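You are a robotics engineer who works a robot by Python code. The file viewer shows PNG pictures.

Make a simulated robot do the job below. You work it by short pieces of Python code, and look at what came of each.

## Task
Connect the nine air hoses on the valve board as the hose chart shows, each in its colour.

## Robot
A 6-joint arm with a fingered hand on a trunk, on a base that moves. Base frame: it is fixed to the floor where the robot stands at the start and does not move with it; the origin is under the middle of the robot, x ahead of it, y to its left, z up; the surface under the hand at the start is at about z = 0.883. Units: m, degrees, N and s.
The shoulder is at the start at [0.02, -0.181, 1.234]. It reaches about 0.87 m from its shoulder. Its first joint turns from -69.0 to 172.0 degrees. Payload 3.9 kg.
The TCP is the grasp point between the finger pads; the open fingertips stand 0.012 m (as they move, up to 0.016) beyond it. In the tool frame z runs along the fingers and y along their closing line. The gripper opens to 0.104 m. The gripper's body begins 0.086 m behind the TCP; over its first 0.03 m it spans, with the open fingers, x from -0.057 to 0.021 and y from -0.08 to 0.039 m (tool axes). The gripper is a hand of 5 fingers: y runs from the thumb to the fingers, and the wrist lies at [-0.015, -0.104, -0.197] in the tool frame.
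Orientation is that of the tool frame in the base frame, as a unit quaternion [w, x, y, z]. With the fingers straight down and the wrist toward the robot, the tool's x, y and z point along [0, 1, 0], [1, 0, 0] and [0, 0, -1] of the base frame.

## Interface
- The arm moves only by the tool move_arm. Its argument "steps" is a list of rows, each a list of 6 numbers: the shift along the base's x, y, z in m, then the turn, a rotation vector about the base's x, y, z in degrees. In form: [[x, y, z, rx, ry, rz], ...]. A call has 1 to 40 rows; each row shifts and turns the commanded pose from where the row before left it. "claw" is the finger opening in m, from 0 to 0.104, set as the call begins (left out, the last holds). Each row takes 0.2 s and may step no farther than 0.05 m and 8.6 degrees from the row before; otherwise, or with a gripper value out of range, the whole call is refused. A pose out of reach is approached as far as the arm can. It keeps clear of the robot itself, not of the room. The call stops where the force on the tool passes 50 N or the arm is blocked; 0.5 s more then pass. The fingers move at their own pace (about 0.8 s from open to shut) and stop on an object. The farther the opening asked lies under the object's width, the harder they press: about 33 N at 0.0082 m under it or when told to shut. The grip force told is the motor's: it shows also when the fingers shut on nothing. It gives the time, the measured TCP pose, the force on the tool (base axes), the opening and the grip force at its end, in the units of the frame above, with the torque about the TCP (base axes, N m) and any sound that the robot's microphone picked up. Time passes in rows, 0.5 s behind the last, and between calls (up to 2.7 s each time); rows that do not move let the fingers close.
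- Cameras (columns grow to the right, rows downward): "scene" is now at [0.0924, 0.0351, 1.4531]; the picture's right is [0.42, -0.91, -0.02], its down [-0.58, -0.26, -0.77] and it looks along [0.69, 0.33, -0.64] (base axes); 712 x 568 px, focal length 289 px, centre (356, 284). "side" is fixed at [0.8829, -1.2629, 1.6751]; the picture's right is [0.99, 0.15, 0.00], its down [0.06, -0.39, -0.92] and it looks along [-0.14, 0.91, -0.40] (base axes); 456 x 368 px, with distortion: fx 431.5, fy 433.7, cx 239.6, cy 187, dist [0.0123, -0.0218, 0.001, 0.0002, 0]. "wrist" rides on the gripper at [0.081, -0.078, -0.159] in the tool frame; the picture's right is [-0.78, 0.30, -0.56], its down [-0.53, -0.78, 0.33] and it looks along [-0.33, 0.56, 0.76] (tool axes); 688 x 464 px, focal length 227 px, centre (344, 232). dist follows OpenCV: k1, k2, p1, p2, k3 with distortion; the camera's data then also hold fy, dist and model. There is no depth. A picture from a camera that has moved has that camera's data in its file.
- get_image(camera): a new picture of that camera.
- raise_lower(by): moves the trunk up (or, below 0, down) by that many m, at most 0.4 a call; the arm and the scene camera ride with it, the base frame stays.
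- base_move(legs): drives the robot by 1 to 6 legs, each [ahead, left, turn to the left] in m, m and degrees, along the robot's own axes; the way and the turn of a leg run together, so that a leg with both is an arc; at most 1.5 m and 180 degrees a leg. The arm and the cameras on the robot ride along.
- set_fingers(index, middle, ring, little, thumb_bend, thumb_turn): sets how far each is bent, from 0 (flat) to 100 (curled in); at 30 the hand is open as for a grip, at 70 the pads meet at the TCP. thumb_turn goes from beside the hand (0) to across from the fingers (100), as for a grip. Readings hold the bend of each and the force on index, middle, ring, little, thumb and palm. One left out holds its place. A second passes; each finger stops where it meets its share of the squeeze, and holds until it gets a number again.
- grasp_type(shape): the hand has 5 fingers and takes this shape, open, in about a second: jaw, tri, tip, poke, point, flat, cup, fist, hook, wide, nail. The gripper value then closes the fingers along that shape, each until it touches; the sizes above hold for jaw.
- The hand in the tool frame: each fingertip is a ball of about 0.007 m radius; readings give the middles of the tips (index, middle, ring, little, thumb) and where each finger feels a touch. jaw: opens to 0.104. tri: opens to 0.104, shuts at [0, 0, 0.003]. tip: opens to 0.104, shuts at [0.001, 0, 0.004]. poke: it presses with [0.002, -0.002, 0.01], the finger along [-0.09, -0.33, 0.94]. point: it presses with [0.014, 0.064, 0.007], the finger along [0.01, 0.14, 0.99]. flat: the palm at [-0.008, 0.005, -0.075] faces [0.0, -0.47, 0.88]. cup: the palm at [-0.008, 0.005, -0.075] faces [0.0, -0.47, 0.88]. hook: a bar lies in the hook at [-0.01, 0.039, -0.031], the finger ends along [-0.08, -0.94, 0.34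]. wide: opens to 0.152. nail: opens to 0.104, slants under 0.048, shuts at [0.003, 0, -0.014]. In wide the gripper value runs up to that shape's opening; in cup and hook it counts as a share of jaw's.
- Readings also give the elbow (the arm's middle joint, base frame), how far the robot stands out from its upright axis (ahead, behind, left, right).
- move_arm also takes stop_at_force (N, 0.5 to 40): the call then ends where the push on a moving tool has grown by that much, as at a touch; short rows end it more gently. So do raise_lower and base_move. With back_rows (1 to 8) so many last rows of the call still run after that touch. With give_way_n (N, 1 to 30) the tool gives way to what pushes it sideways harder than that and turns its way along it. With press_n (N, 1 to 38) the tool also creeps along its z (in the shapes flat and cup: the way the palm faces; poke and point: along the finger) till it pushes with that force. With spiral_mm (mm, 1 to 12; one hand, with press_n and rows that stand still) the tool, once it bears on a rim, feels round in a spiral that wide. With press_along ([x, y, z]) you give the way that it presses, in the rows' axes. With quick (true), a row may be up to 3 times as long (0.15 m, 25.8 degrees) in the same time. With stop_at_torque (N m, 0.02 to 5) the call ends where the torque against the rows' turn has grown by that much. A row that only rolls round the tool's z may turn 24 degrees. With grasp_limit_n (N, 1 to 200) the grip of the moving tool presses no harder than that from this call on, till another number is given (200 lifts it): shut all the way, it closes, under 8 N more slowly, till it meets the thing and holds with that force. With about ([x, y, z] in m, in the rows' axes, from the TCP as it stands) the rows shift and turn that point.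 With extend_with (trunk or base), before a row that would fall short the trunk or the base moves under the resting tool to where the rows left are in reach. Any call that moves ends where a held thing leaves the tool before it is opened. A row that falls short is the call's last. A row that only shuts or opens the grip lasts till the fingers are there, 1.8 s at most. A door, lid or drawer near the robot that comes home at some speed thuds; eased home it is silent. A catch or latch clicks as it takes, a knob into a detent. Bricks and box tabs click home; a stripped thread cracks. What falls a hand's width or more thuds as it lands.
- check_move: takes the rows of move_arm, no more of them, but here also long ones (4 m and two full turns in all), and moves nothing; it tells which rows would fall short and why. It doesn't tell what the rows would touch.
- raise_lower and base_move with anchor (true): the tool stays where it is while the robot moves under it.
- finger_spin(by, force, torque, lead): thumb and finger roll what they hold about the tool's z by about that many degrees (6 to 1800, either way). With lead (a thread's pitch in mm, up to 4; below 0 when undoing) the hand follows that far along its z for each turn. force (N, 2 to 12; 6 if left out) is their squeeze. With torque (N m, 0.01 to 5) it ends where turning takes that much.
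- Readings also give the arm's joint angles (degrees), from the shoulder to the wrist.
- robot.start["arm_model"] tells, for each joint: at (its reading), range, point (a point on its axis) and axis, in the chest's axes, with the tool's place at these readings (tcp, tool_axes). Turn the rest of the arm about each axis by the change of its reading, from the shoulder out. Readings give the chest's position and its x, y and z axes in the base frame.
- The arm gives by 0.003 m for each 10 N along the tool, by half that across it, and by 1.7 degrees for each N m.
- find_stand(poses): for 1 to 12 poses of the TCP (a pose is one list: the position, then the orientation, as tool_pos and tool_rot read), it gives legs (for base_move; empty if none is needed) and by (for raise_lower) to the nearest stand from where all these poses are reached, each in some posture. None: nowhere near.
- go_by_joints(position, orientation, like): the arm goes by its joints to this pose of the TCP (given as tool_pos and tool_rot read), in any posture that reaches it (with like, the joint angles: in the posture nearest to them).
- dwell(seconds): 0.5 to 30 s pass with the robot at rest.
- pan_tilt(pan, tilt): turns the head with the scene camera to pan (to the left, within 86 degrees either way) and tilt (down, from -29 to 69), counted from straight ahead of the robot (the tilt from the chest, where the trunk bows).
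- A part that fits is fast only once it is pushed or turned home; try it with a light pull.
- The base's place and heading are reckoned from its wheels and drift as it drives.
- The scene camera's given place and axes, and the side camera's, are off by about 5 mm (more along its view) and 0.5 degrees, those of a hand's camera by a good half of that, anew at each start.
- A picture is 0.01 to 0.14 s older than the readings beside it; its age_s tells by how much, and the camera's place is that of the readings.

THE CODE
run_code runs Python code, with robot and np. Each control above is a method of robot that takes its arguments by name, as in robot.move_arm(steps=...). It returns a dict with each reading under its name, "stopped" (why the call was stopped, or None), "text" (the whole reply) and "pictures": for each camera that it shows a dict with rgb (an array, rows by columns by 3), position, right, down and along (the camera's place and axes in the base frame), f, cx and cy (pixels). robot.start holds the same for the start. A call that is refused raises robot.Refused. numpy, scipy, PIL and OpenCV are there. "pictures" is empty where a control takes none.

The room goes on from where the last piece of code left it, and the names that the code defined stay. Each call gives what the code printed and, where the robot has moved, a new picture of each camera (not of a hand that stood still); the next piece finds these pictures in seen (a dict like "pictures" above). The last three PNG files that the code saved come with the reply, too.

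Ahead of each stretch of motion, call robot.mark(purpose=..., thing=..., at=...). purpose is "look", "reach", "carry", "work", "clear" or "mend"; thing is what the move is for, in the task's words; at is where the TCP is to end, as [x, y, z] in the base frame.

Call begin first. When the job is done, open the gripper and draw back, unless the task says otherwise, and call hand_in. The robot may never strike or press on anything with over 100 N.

Request:
begin()

```text
The code runs in /workdir/runs/start0.
time_s: 0.0
tool_pos: [0.5881, -0.1668, 1.4773]
tool_rot: [-0.002, 0.707, 0.707, 0.001]
wrist_force: [-0.5, -0.3, 0.8]
torque: [0.0, 0.02, -0.01]
finger_gap: 0.1036
grip_force: 0.1
shape: jaw
bend: [30.0, 30.0, 30.0, 30.0, 30.0, 97.0]
finger forces: [0.1, 0.0, 0.1, 0.0, 0.0, 0.1]
fingertips: [[0.0063, 0.0575, 0.0026], [-0.011, 0.0588, 0.0046], [-0.0279, 0.0591, 0.0005], [-0.0424, 0.0572, -0.0189], [0.0007, -0.0589, 0.0028]]
joint angles: [126.9, -5.9, 0.0, 19.0, -0.3, -106.7, 5.8]
elbow: [0.2764, -0.1502, 1.4481]
trunk travel left (down, up): [-0.339, 0.118]
robot x, y, heading: [0.0024, 0.0014, -0.1]
stands out: [0.664, 0.284, 0.284, 0.284]
chest position: [-0.0173, -0.0018, 1.2348]
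chest axes: [[0.9992, 0.0001, -0.04], [0.0, 1.0, 0.0017], [0.04, -0.0017, 0.9992]]
head pan, tilt: [24.8, 37.6]
at 0 s; pictures: scene, wrist, side
```

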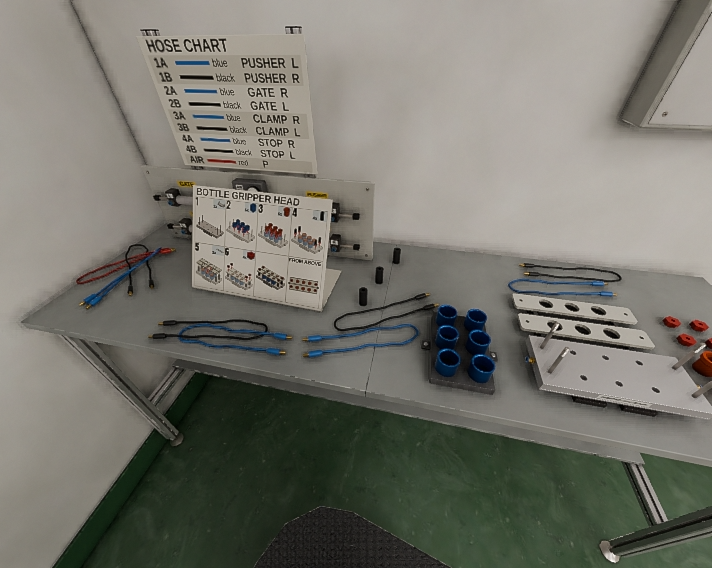

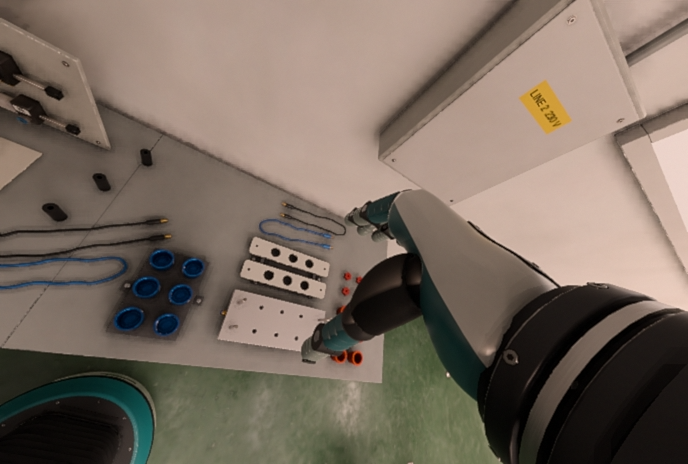

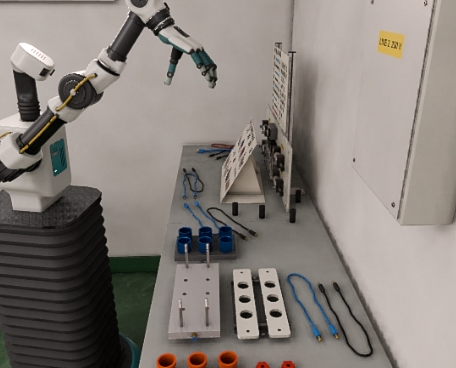

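```python
import numpy as np, cv2, json
from PIL import Image
print(robot.start.keys())
for k,v in robot.start.items():
    if k not in('pictures','text'): print(k, v)
P=robot.start['pictures']
for c in P:
    print(c,{k:(v if k!='rgb' else v.shape) for k,v in P[c].items()})
def crop(p,box,s,name):
    rgb=p['rgb'] if isinstance(p,dict) else p
    im=Image.fromarray(rgb).crop(box)
    im=im.resize((int(im.width*s),int(im.height*s)),Image.LANCZOS)
    im.save(name); return name
crop(P['scene'],(60,10,460,380),3,'a.png')
crop(P['side'],(150,20,400,368),3.5,'b.png')
import os;print(os.getcwd(),os.listdir('.'))
```

```text
dict_keys(['stopped', 'text', 'time_s', 'tool_pos', 'tool_rot', 'wrist_force', 'torque', 'finger_gap', 'grip_force', 'shape', 'bend', 'finger forces', 'fingertips', 'joint angles', 'elbow', 'trunk travel left (down, up)', 'robot x, y, heading', 'stands out', 'chest position', 'chest axes', 'head pan, tilt', 'pictures', 'arm_model'])
stopped None
time_s 0.0
tool_pos [0.5881, -0.1668, 1.4773]
tool_rot [-0.002, 0.707, 0.707, 0.001]
wrist_force [-0.5, -0.3, 0.8]
torque [0.0, 0.02, -0.01]
finger_gap 0.1036
grip_force 0.1
shape jaw
bend [30.0, 30.0, 30.0, 30.0, 30.0, 97.0]
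finger forces [0.1, 0.0, 0.1, 0.0, 0.0, 0.1]
fingertips [[0.0063, 0.0575, 0.0026], [-0.011, 0.0588, 0.0046], [-0.0279, 0.0591, 0.0005], [-0.0424, 0.0572, -0.0189], [0.0007, -0.0589, 0.0028]]
joint angles [126.9, -5.9, 0.0, 19.0, -0.3, -106.7, 5.8]
elbow [0.2764, -0.1502, 1.4481]
trunk travel left (down, up) [-0.339, 0.118]
robot x, y, heading [0.0024, 0.0014, -0.1]
stands out [0.664, 0.284, 0.284, 0.284]
chest position [-0.0173, -0.0018, 1.2348]
chest axes [[0.9992, 0.0001, -0.04], [0.0, 1.0, 0.0017], [0.04, -0.0017, 0.9992]]
head pan, tilt [24.8, 37.6]
arm_model {'at': [126.94, -5.86, 0.0, 18.97, -0.27, -106.7, 5.77], 'range': [[-66.0, 170.0], [-23.0, 147.0], [0.0, 0.0], [2.0, 144.0], [-164.0, 164.0], [-115.0, 115.0], [-172.0, 172.0]], 'point': [[0.0377, -0.1095, 0.0012], [0.0377, -0.1792, 0.0013], [0.1166, -0.169, 0.0608], [0.2825, -0.1451, 0.2234], [0.3611, -0.1346, 0.2868], [0.4802, -0.1759, 0.4611], [0.5151, -0.176, 0.4185]], 'axis': [[-0.0001, -1.0, 0.0017], [0.6024, -0.0014, -0.7982], [0.0, 0.0, 0.0], [0.0814, -0.9947, 0.0632], [0.5551, 0.0979, 0.826], [0.0775, -0.9948, 0.0659], [0.6338, -0.0018, -0.7735]], 'slides': [False, False, False, False, False, False, False], 'tcp': [0.5926, -0.1613, 0.2682], 'tool_axes': [[0.0003, 1.0, -0.0021], [0.9992, -0.0002, 0.0407], [0.0407, -0.0022, -0.9992]]}
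scene {'position': array([0.0924, 0.0351, 1.4531]), 'right': array([ 0.4198, -0.9074, -0.0183]), 'down': array([-0.5848, -0.255 , -0.7701]), 'along': array([ 0.6941,  0.334 , -0.6377]), 'f': 289.2, 'cx': 356.0, 'cy': 284.0, 'age_s': 0.038, 'rgb': (568, 712, 3)}
wrist {'position': array([ 0.5094, -0.0868,  1.6364]), 'right': array([ 0.2984, -0.7762,  0.5552]), 'down': array([-0.7769, -0.5356, -0.3311]), 'along': array([ 0.5544, -0.3326, -0.763 ]), 'f': 227.4, 'cx': 344.0, 'cy': 232.0, 'age_s': 0.04, 'rgb': (464, 688, 3)}
side {'position': array([ 0.8829, -1.2629,  1.6751]), 'right': array([0.9889, 0.1485, 0.    ]), 'down': array([ 0.0593, -0.3948, -0.9169]), 'along': array([-0.1361,  0.9067, -0.3992]), 'f': 431.5, 'cx': 239.6, 'cy': 187.0, 'fy': 433.7, 'dist': array([ 0.0123, -0.0218,  0.001 ,  0.0002,  0.    ]), 'model': 'radial', 'age_s': 0.047, 'rgb': (368, 456, 3)}
/workdir/runs/start0 ['now.json', '.link', '.new', 'a.png', '.mark', '.shown', 'printed.txt', 'pics', 'b.png']
at 0 s; pictures: a.png, b.png
```

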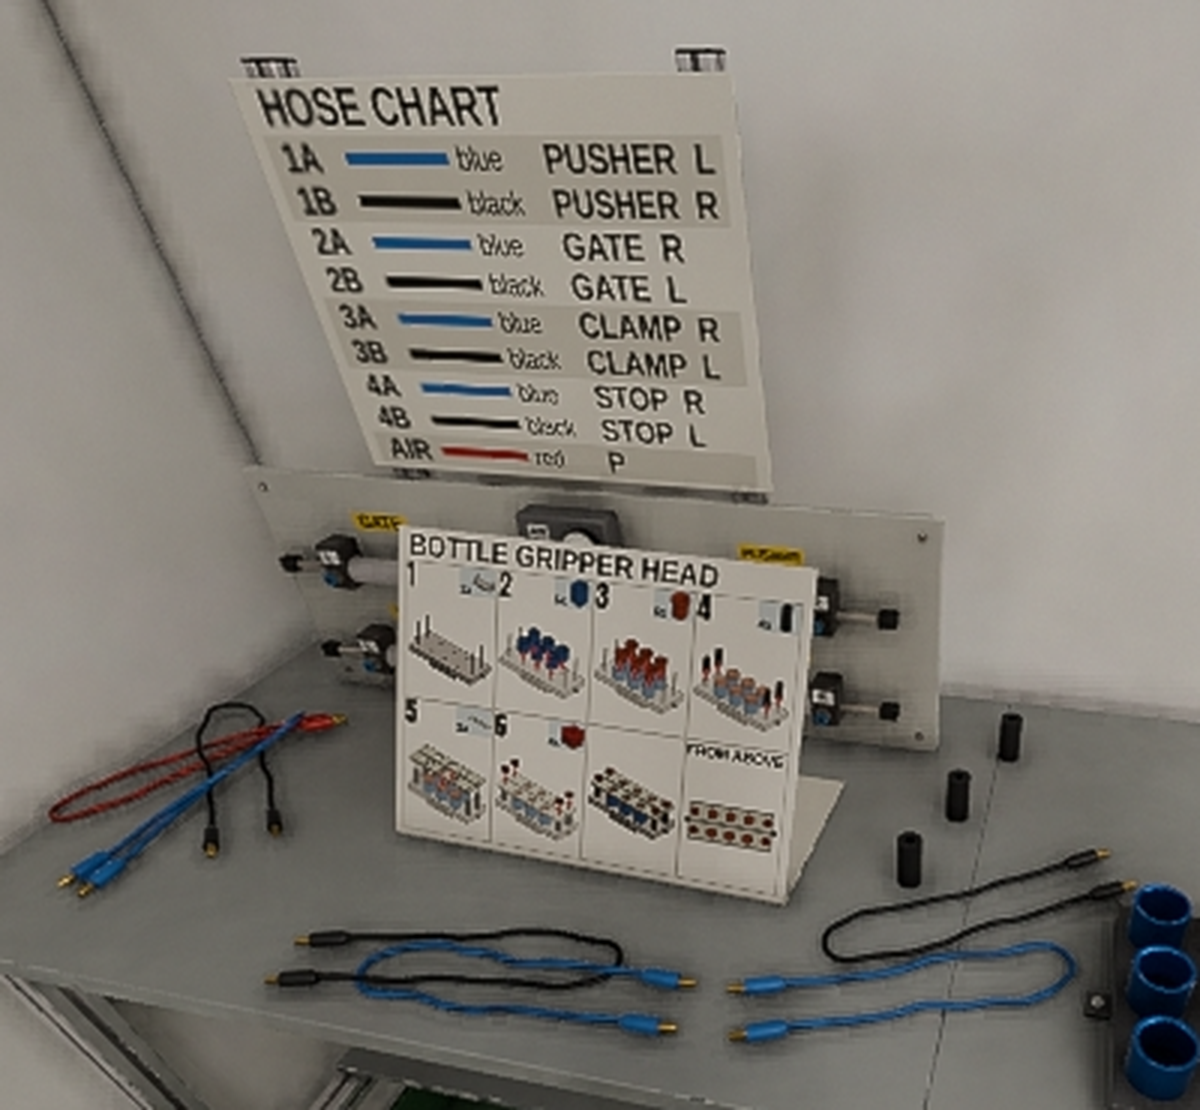

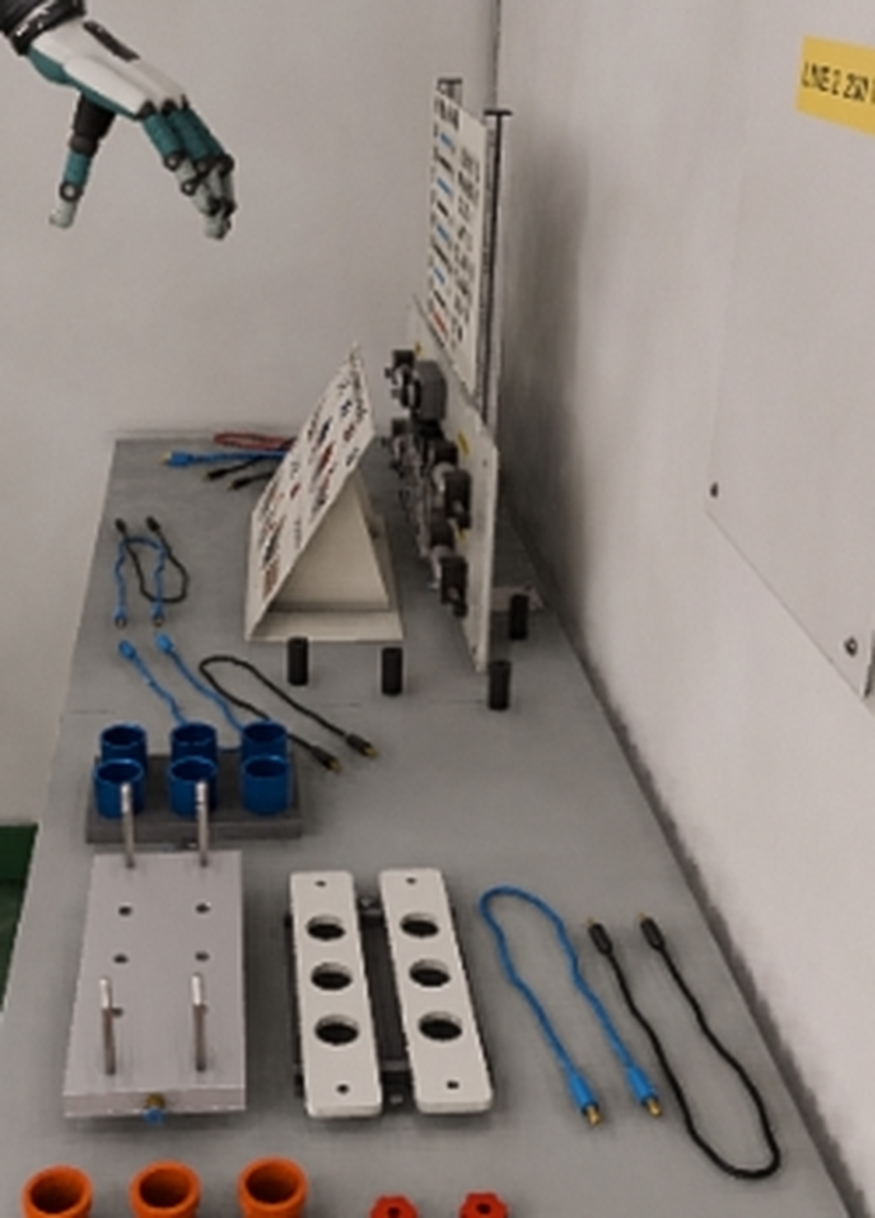

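```python
def ray(p,u,v):
    fy=p.get('fy',p['f'])
    x=(u-p['cx'])/p['f']; y=(v-p['cy'])/fy
    if 'dist' in p and p['dist'] is not None:
        K=np.array([[p['f'],0,p['cx']],[0,fy,p['cy']],[0,0,1]])
        x,y=cv2.undistortPoints(np.array([[[u,v]]],float),K,np.array(p['dist'],float))[0,0]
    d=np.array(p['right'])*x+np.array(p['down'])*y+np.array(p['along'])
    return np.array(p['position'],float),d/np.linalg.norm(d)
def onz(p,u,v,z):
    o,d=ray(p,u,v); return o+d*(z-o[2])/d[2]
def onplane(p,u,v,p0,n):
    o,d=ray(p,u,v); return o+d*np.dot(np.array(p0)-o,n)/np.dot(d,n)
def proj(p,X):
    X=np.array(X,float)-np.array(p['position'])
    z=X@np.array(p['along']);x=X@np.array(p['right'])/z;y=X@np.array(p['down'])/z
    if 'dist' in p and p['dist'] is not None:
        k1,k2,p1,p2,k3=p['dist'];r2=x*x+y*y;f=1+k1*r2+k2*r2*r2+k3*r2**3
        x,y=x*f+2*p1*x*y+p2*(r2+2*x*x),y*f+p1*(r2+2*y*y)+2*p2*x*y
    return np.stack([p['cx']+p['f']*x,p['cy']+p.get('fy',p['f'])*y],-1)
def tri(obs):
    A=np.zeros((3,3));b=np.zeros(3);R=[]
    for p,u,v in obs:
        o,d=ray(p,u,v);M=np.eye(3)-np.outer(d,d);A+=M;b+=M@o;R.append((o,M))
    X=np.linalg.solve(A,b)
    return X,[round(float(np.linalg.norm(M@(X-o))),4) for o,M in R]
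np.set_printoptions(precision=4,suppress=True)
S=P['scene'];D=P['side'];W=P['wrist']
sa=lambda x,y:(S,60+x/3,10+y/3)
sb=lambda x,y:(D,150+x/3.5,20+y/3.5)
print('card front right bottom',tri([sa(786,903),sb(247,638)]))
print('card back right bottom',tri([sa(844,782),sb(402,638)]))
print('card top right',tri([sa(818,568),sb(374,432)]))
print('card top left',tri([sa(400,527),sb(356,343)]))
print('card front left bot',tri([sa(396,830),sb(252,515)]))
print('board right bottom',tri([sa(938,748),sb(480,668)]))
print('board right top',tri([sa(943,520),sb(492,447)]))
print('board left top',tri([sa(243,467),sb(412,300)]))
print('spacer1',tri([sa(909,836),sb(298,642)]))
print('spacer2',tri([sa(958,775),sb(391,651)]))
print('spacer3',tri([sa(1011,717),sb(499,664)]))
print('table corner',tri([(S,21,323),sb(113,438)]))
print('blue tip',tri([sa(728,989),sb(163,635)]))
print('black tip',tri([sa(1110,852),sb(374,754)]))
```

```text
card front right bottom (array([0.5596, 0.3647, 0.8869]), [0.0046, 0.0046])
card back right bottom (array([0.7453, 0.3997, 0.8851]), [0.0059, 0.0059])
card top right (array([0.7061, 0.3901, 1.1459]), [0.0038, 0.0038])
card top left (array([0.6343, 0.8029, 1.1446]), [0.0067, 0.0067])
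card front left bot (array([0.4878, 0.7799, 0.8873]), [0.0066, 0.0066])
board right bottom (array([0.8432, 0.3303, 0.8863]), [0.0059, 0.0059])
board right top (array([0.8422, 0.3312, 1.1512]), [0.001, 0.001])
board left top (array([0.6866, 1.0983, 1.1454]), [0.0121, 0.0121])
spacer1 (array([0.6383, 0.2753, 0.9327]), [0.0077, 0.0077])
spacer2 (array([0.745 , 0.2692, 0.9317]), [0.0071, 0.0071])
spacer3 (array([0.8664, 0.2548, 0.9317]), [0.0071, 0.0071])
table corner (array([0.1914, 1.0849, 0.8898]), [0.0033, 0.0033])
blue tip (array([0.4554, 0.3609, 0.8842]), [0.0035, 0.0035])
black tip (array([0.7442, 0.1103, 0.888 ]), [0.006, 0.006])
at 0 s; pictures: none, as the robot has not moved
```

```python
ZT=0.883
def topview(p,x0,x1,y0,y1,res=0.001,z=ZT,name='t.png',grid=0.1):
    # rows: x decreasing, cols: y decreasing
    xs=np.arange(x1,x0,-res);ys=np.arange(y1,y0,-res)
    Y,X=np.meshgrid(ys,xs)
    uv=proj(p,np.stack([X,Y,np.full_like(X,z)],-1)).astype(np.float32)
    im=cv2.remap(p['rgb'],uv[...,0],uv[...,1],cv2.INTER_CUBIC)
    if grid:
        for gx in np.arange(np.ceil(x0/grid)*grid,x1,grid):
            r=int((x1-gx)/res);cv2.line(im,(0,r),(12,r),(255,255,0),1);cv2.putText(im,'%.2f'%gx,(14,r+4),0,0.4,(255,255,0))
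        for gy in np.arange(np.ceil(y0/grid)*grid,y1,grid):
            c=int((y1-gy)/res);cv2.line(im,(c,0),(c,12),(255,255,0),1);cv2.putText(im,'%.2f'%gy,(c-14,24),0,0.4,(255,255,0))
            for gx in np.arange(np.ceil(x0/grid)*grid,x1,grid):
                cv2.circle(im,(c,int((x1-gx)/res)),1,(255,255,0),-1)
    Image.fromarray(im).save(name);return im
topview(S,0.1,1.15,-0.8,1.3,0.0013);
crop(W,(0,0,400,400),3,'b.png')
```

```text
at 0 s; pictures: t.png, b.png
```

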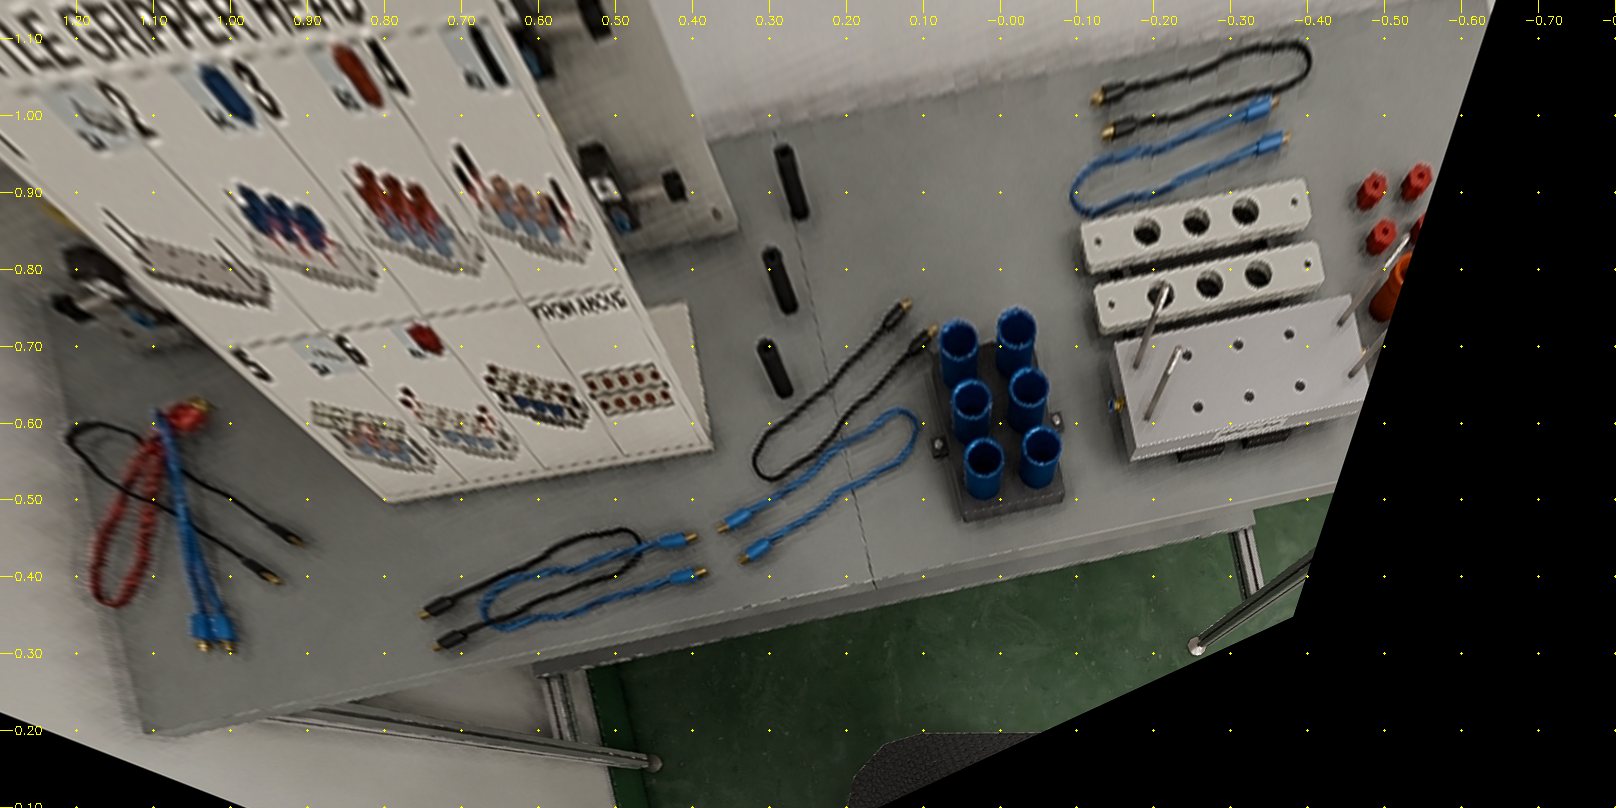

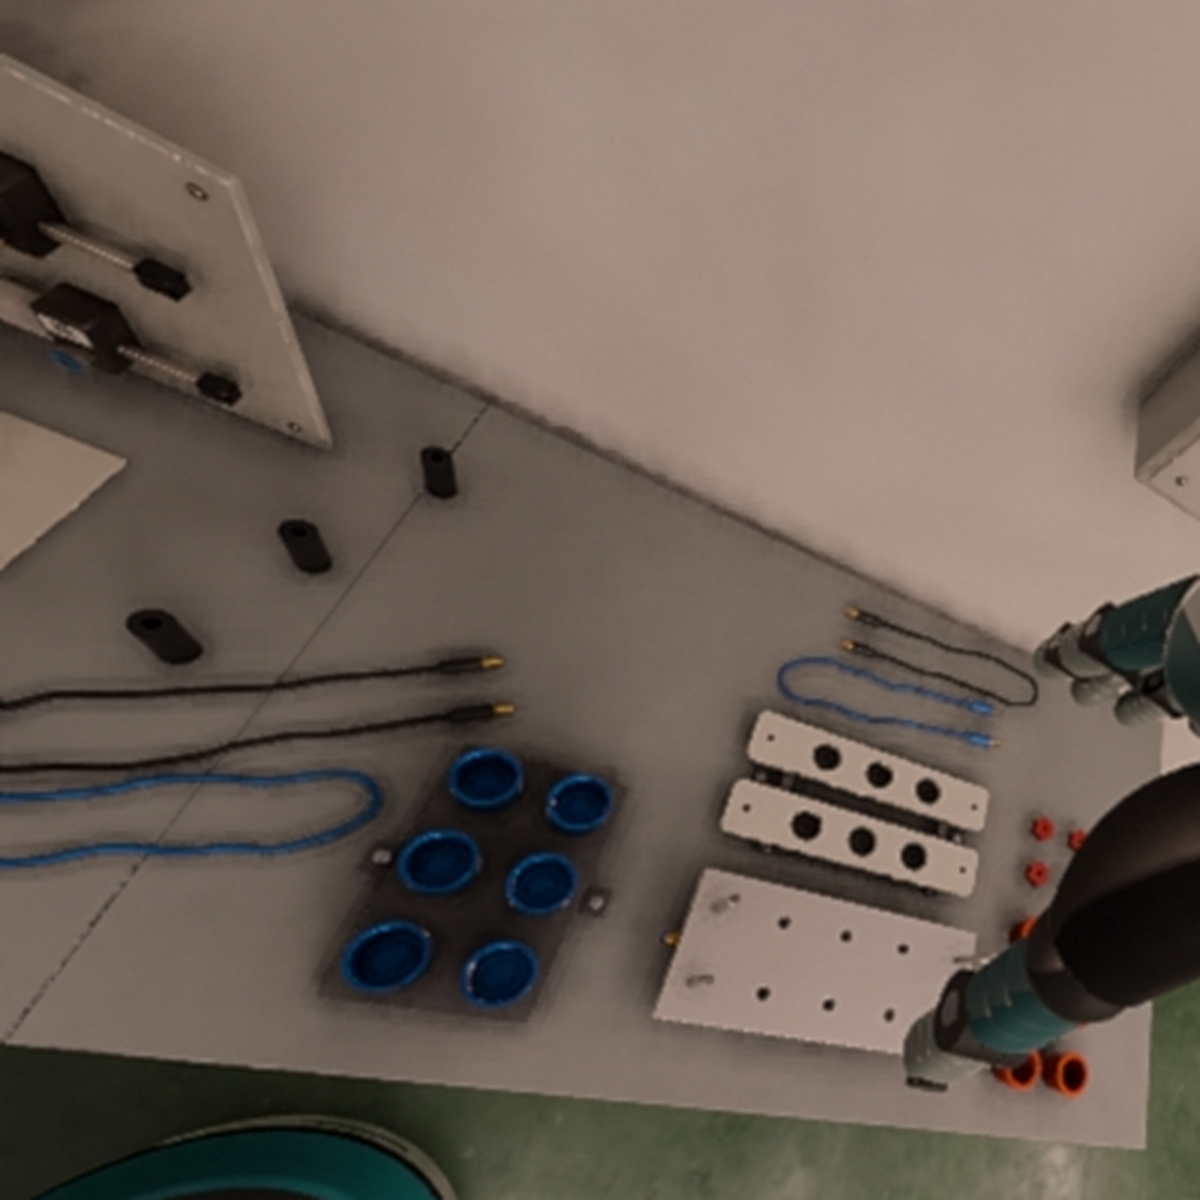

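```python
robot.mark(purpose="look",thing="table and a free place for the card",at=[0.588,-0.167,1.477])
r=robot.pan_tilt(pan=-45,tilt=35)
print(r['text'])
```

```text
time_s: 1.8
tool_pos: [0.5882, -0.1668, 1.4774]
tool_rot: [-0.002, 0.707, 0.707, 0.001]
wrist_force: [-0.2, -0.4, -0.7]
torque: [0.04, 0.0, -0.01]
finger_gap: 0.1036
grip_force: 0.0
shape: jaw
bend: [30.0, 30.0, 30.0, 30.0, 30.0, 97.0]
finger forces: [0.1, 0.0, 0.1, 0.1, 0.1, 0.0]
fingertips: [[0.0063, 0.0575, 0.0026], [-0.011, 0.0588, 0.0046], [-0.0279, 0.0591, 0.0005], [-0.0424, 0.0572, -0.0189], [0.0007, -0.0589, 0.0028]]
joint angles: [127.4, -5.8, 0.0, 18.1, -0.2, -106.3, 5.8]
elbow: [0.2733, -0.1489, 1.4492]
trunk travel left (down, up): [-0.339, 0.118]
robot x, y, heading: [0.0024, 0.0014, -0.1]
stands out: [0.664, 0.284, 0.284, 0.284]
chest position: [-0.0173, -0.0018, 1.2348]
chest axes: [[0.9992, 0.0001, -0.04], [0.0, 1.0, 0.0017], [0.04, -0.0017, 0.9992]]
head pan, tilt: [-45.0, 35.0]
at 2 s; pictures: scene, wrist, side
```

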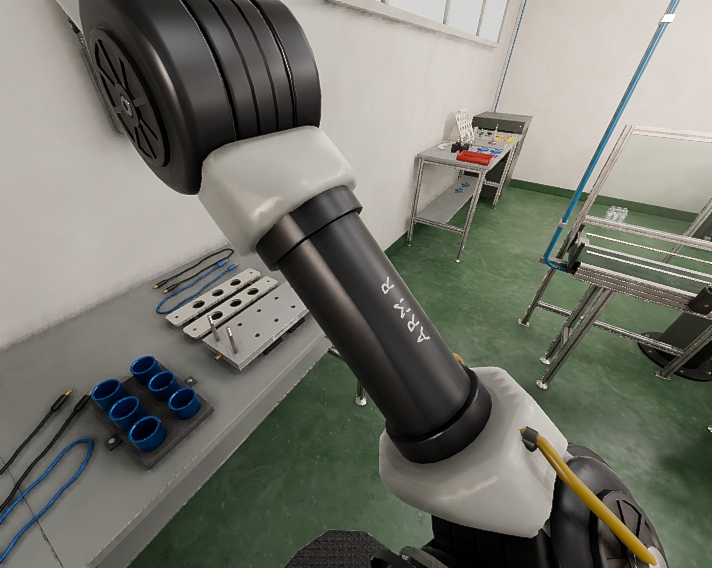

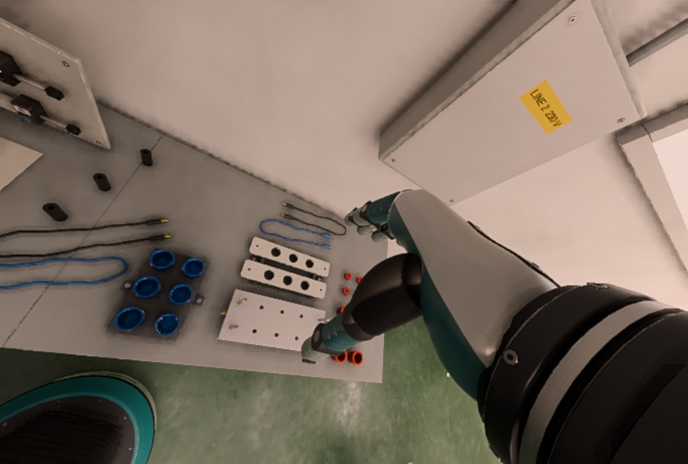

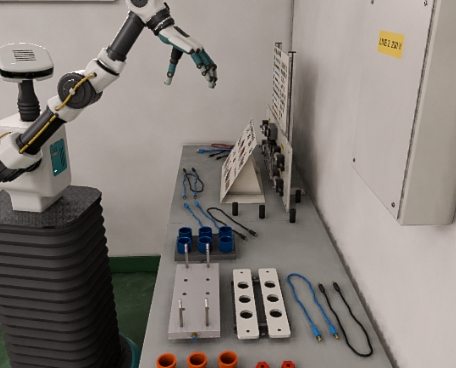

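```python
S2=seen['scene']
TH=np.radians(12.2)
def setframe(th):
    global EA,EB,EZ,RT
    EA=np.array([np.cos(th),np.sin(th),0]);EB=np.array([-np.sin(th),np.cos(th),0]);EZ=np.array([0,0,1.])
    RT=np.stack([EA,EB,EZ],1)
setframe(TH)
OT=np.zeros(3)
def T2B(q): return np.asarray(q,float)@RT.T+OT
def B2T(x): return (np.asarray(x,float)-OT)@RT
def topT(p,a0,a1,b0,b1,res=0.001,z=ZT,name='t.png',grid=0.1):
    xs=np.arange(a1,a0,-res);ys=np.arange(b1,b0,-res)
    Y,X=np.meshgrid(ys,xs)
    Q=T2B(np.stack([X,Y,np.full_like(X,z)],-1))
    uv=proj(p,Q).astype(np.float32)
    uv[((Q-p['position'])@p['along'])<0.01]=-10
    im=cv2.remap(p['rgb'],uv[...,0],uv[...,1],cv2.INTER_CUBIC)
    if grid:
        for gx in np.arange(np.ceil(a0/grid)*grid,a1,grid):
            r=int((a1-gx)/res);cv2.putText(im,'%.2f'%gx,(2,r+4),0,0.4,(255,255,0))
        for gy in np.arange(np.ceil(b0/grid)*grid,b1,grid):
            c=int((b1-gy)/res);cv2.putText(im,'%.2f'%gy,(c-14,14),0,0.4,(255,255,0))
            for gx in np.arange(np.ceil(a0/grid)*grid,a1,grid):
                cv2.circle(im,(c,int((a1-gx)/res)),1,(255,255,0),-1)
    if name: Image.fromarray(im).save(name)
    return im
topT(W,0.3,1.15,-1.0,0.4,0.001,name='t.png');
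topT(S,0.3,1.15,-0.75,1.15,0.0012,name='a.png');
crop(S2,(380,60,712,420),3,'b.png')
for uv in [(417,155),(486,170),(523,137)]: print(B2T(onz(S2,*uv,0.883)))
for uv in [(409,244),(458,260)]: print(B2T(onz(S2,*uv,0.0)))
```

```text
[ 1.0381 -2.5817  0.883 ]
[ 0.4434 -2.477   0.883 ]
[ 0.4267 -4.2021  0.883 ]
[ 1.0153 -2.657   0.    ]
[ 0.4911 -2.6416  0.    ]
at 2 s; pictures: t.png, a.png, b.png
```

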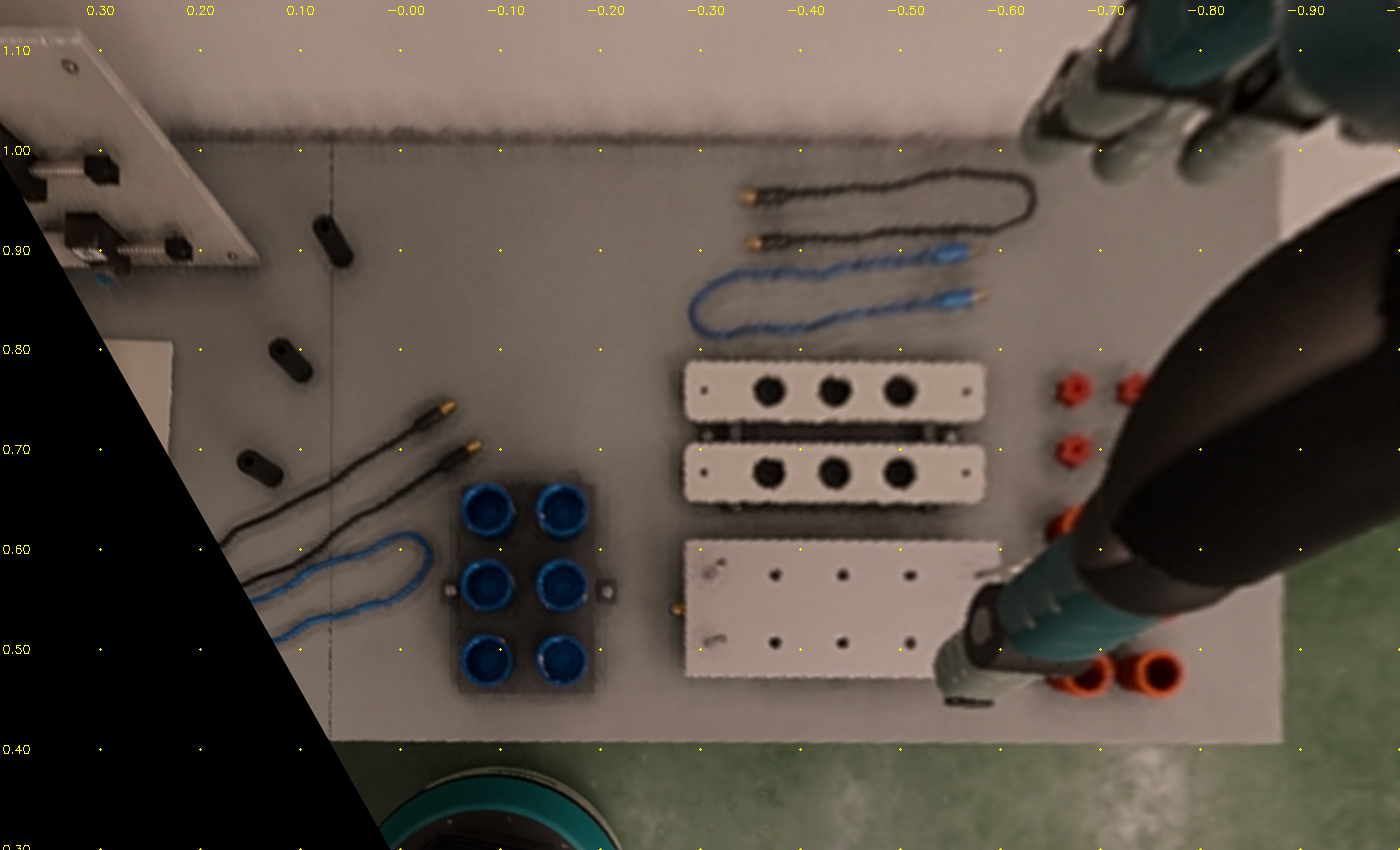

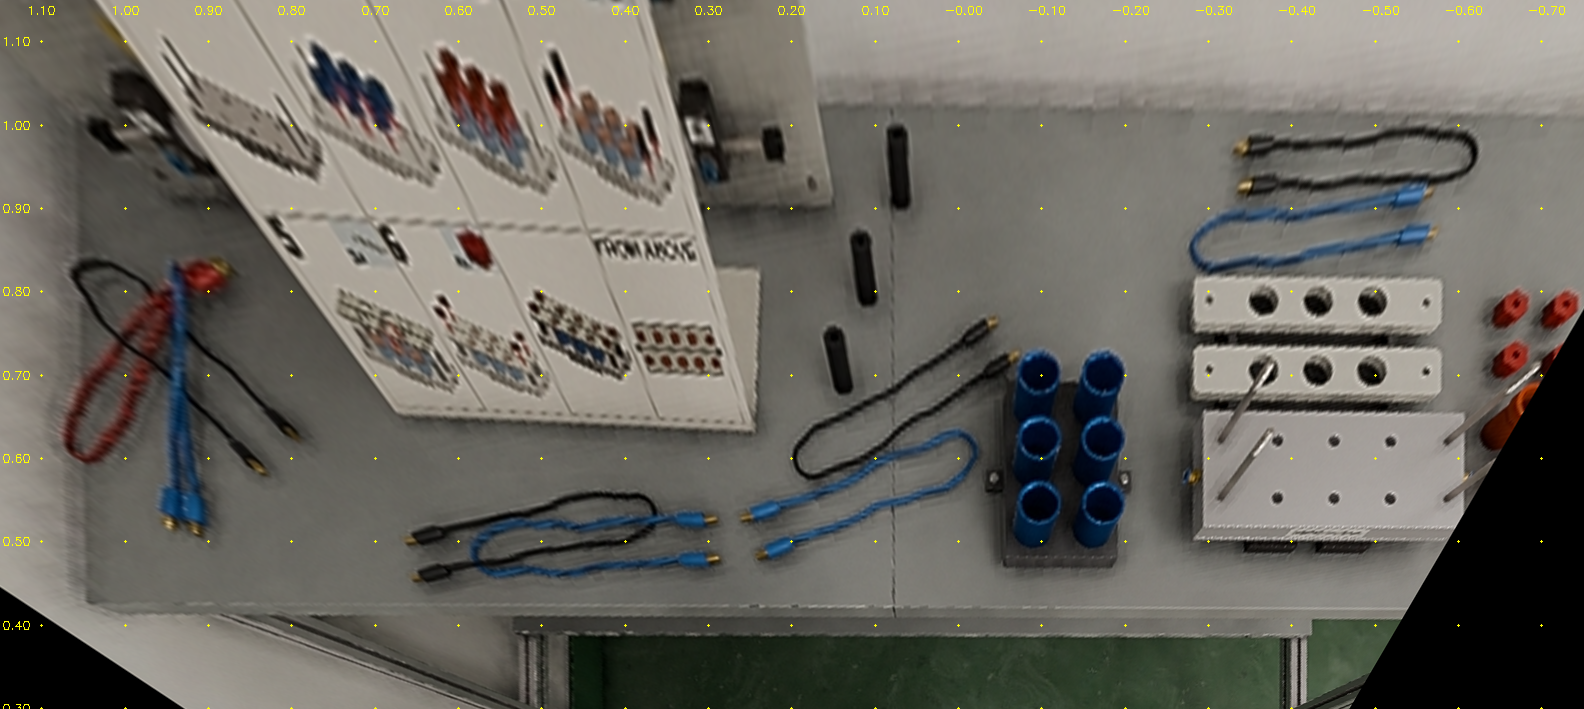

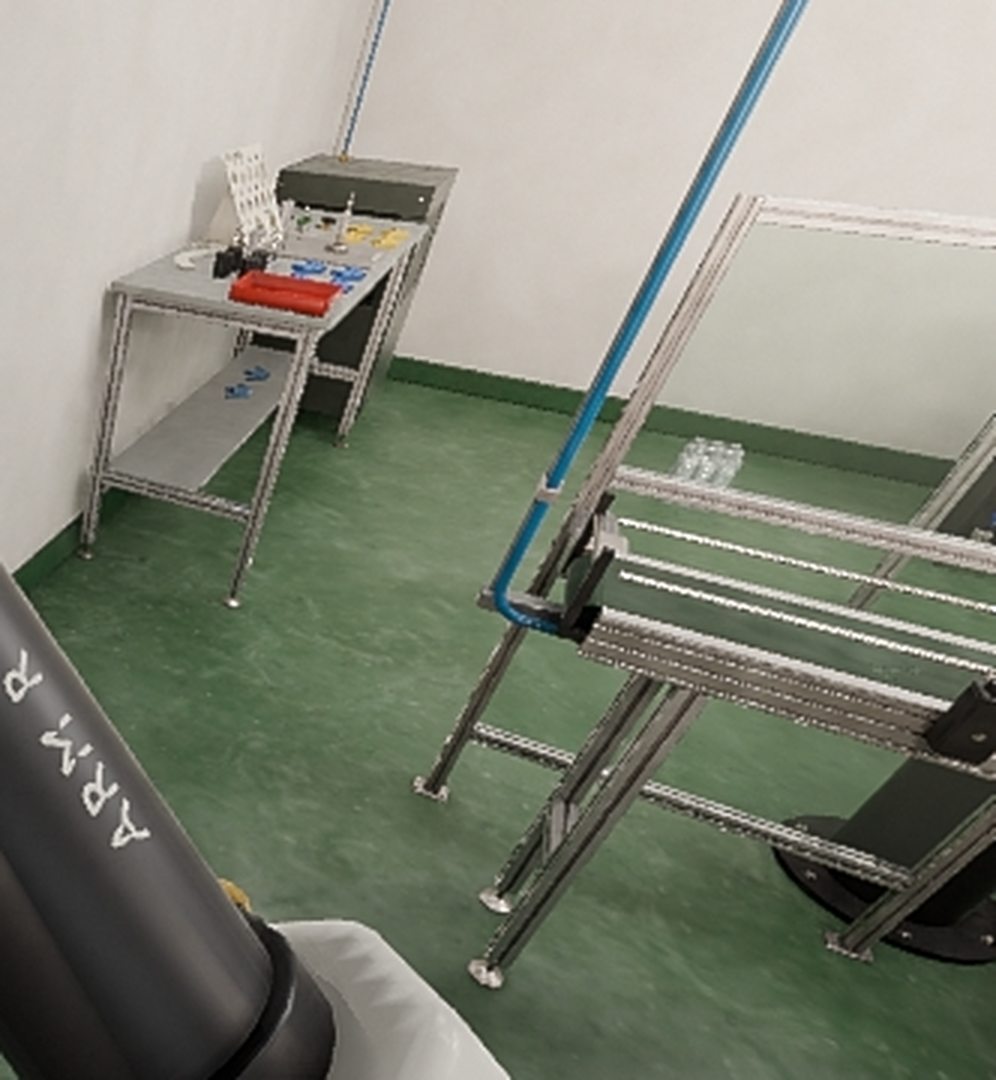

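```python
from scipy.spatial.transform import Rotation as Rot
from scipy.optimize import least_squares
X,e=tri([(S,620,122),(W,381,158),(D,355,165)]);print('box bottom left',B2T(X),e)
X,e=tri([(W,451,207),(D,400,223)]);print('box bottom right',B2T(X),e)
X,e=tri([(W,382,383),(S2,331,338)]);print('table right front',B2T(X),e, B2T(onz(W,382,383,ZT)))
crop(S,(560,0,712,160),5,'a.png');crop(W,(340,80,520,260),5,'b.png')
AM=robot.start['arm_model']
JI=[0,1,3,4,5,6]
AX=np.array(AM['axis'])[JI];AX/=np.linalg.norm(AX,axis=1)[:,None]
PT=np.array(AM['point'])[JI];Q0=np.array(AM['at'])[JI];QR=np.array(AM['range'])[JI]
TCP0=np.array(AM['tcp']);R0=Rot.from_matrix(np.array(AM['tool_axes']).T).as_matrix()
def fk(q):
    R=np.eye(3);t=np.zeros(3);pts=[]
    for i in range(6):
        pts.append(R@PT[i]+t)
        Ri=Rot.from_rotvec(AX[i]*np.radians(q[i]-Q0[i])).as_matrix()
        t=t+R@(PT[i]-Ri@PT[i]);R=R@Ri
    return R@TCP0+t,R@R0,np.array(pts)
def q2R(q): return Rot.from_quat([q[1],q[2],q[3],q[0]]).as_matrix()
def R2q(R):
    x,y,z,w=Rot.from_matrix(R).as_quat();return [float(w),float(x),float(y),float(z)]
C=np.array(r['chest axes']).T;cp=np.array(r['chest position'])
p,R,pts=fk(np.array(r['joint angles'])[JI]);print(C@p+cp,r['tool_pos']);print(pts@C.T+cp);print((pts@C.T+cp-r['tool_pos'])@q2R(r['tool_rot']))
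p,R,pts=fk(np.zeros(6));print(p,R,pts)
```

```text
box bottom left [ 0.9465 -0.4366  1.3028] [0.0296, 0.0277, 0.0055]
box bottom right [ 0.927  -0.7545  1.3056] [0.0008, 0.0008]
table right front [ 0.3983 -0.5755  1.0137] [0.1426, 0.1426] [ 0.4064 -0.885   0.883 ]
[ 0.5855 -0.1639  1.4793] [0.5882, -0.1668, 1.4774]
[[ 0.0204 -0.1113  1.2343]
 [ 0.0204 -0.181   1.2343]
 [ 0.2722 -0.1476  1.4485]
 [ 0.3537 -0.1373  1.5082]
 [ 0.4809 -0.179   1.6766]
 [ 0.5141 -0.179   1.6326]]
[[ 0.0545 -0.5674  0.2441]
 [-0.0152 -0.5674  0.2439]
 [ 0.0191 -0.3159  0.0294]
 [ 0.0296 -0.2345 -0.0303]
 [-0.0113 -0.1076 -0.1991]
 [-0.0115 -0.0744 -0.1552]]
[ 0.0039 -0.2274 -0.8531] [[ 0.0001  0.7998 -0.6003]
 [ 1.     -0.0011 -0.0012]
 [-0.0016 -0.6003 -0.7998]] [[ 0.0377 -0.1095  0.0012]
 [ 0.0377 -0.1792  0.0013]
 [ 0.0681 -0.1798 -0.3296]
 [ 0.0384 -0.1799 -0.4266]
 [ 0.0388 -0.2421 -0.6326]
 [ 0.0389 -0.2422 -0.6877]]
at 2 s; pictures: a.png, b.png
```

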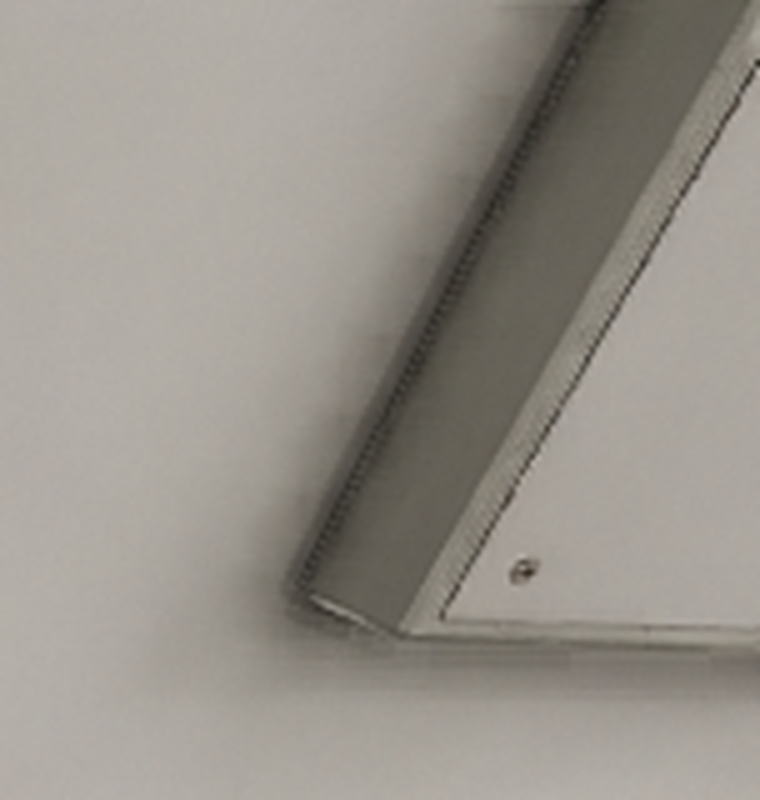

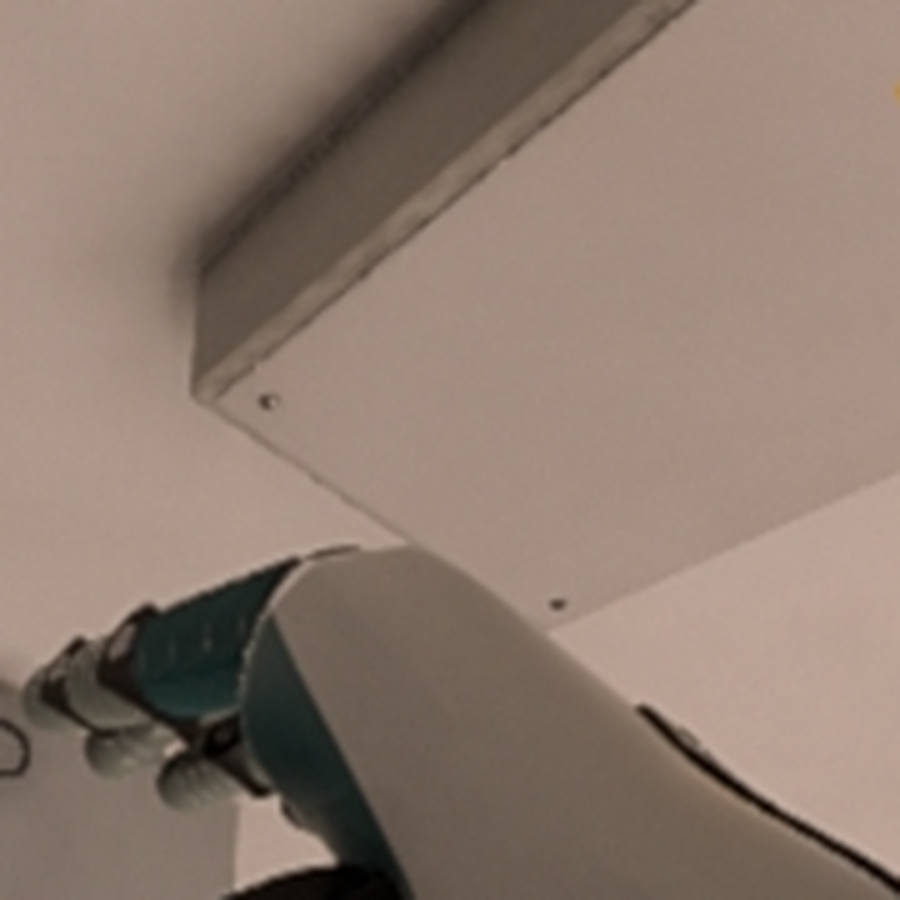

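```python
import time
crop(D,(0,0,230,368),3.5,'a.png')
crop(S,(0,300,712,568),2,'b.png')
crop(W,(0,200,420,464),3,'t.png')
for uv in [(176,441),(611,551)]: print('foot',B2T(onz(S,*uv,0.0)))
print('foot',B2T(onz(S2,360,401,0.0)))
for z in (0.9,1.0,1.1):
    print(z,[onz(S,*uv,z) for uv in [(322,507),(352,513),(287,522),(440,562)]])
```

```text
foot [0.4781 1.0149 0.    ]
foot [ 0.4855 -0.8332  0.    ]
foot [ 0.4901 -0.8602  0.    ]
0.9 [array([0.1796, 0.1449, 0.9   ]), array([0.1923, 0.0992, 0.9   ]), array([0.1416, 0.1838, 0.9   ]), array([ 0.1939, -0.0347,  0.9   ])]
1.0 [array([0.1638, 0.125 , 1.    ]), array([0.1742, 0.0876, 1.    ]), array([0.1327, 0.1569, 1.    ]), array([ 0.1756, -0.0221,  1.    ])]
1.1 [array([0.1481, 0.1052, 1.1   ]), array([0.1562, 0.076 , 1.1   ]), array([0.1238, 0.13  , 1.1   ]), array([ 0.1572, -0.0095,  1.1   ])]
at 2 s; pictures: a.png, b.png, t.png
```

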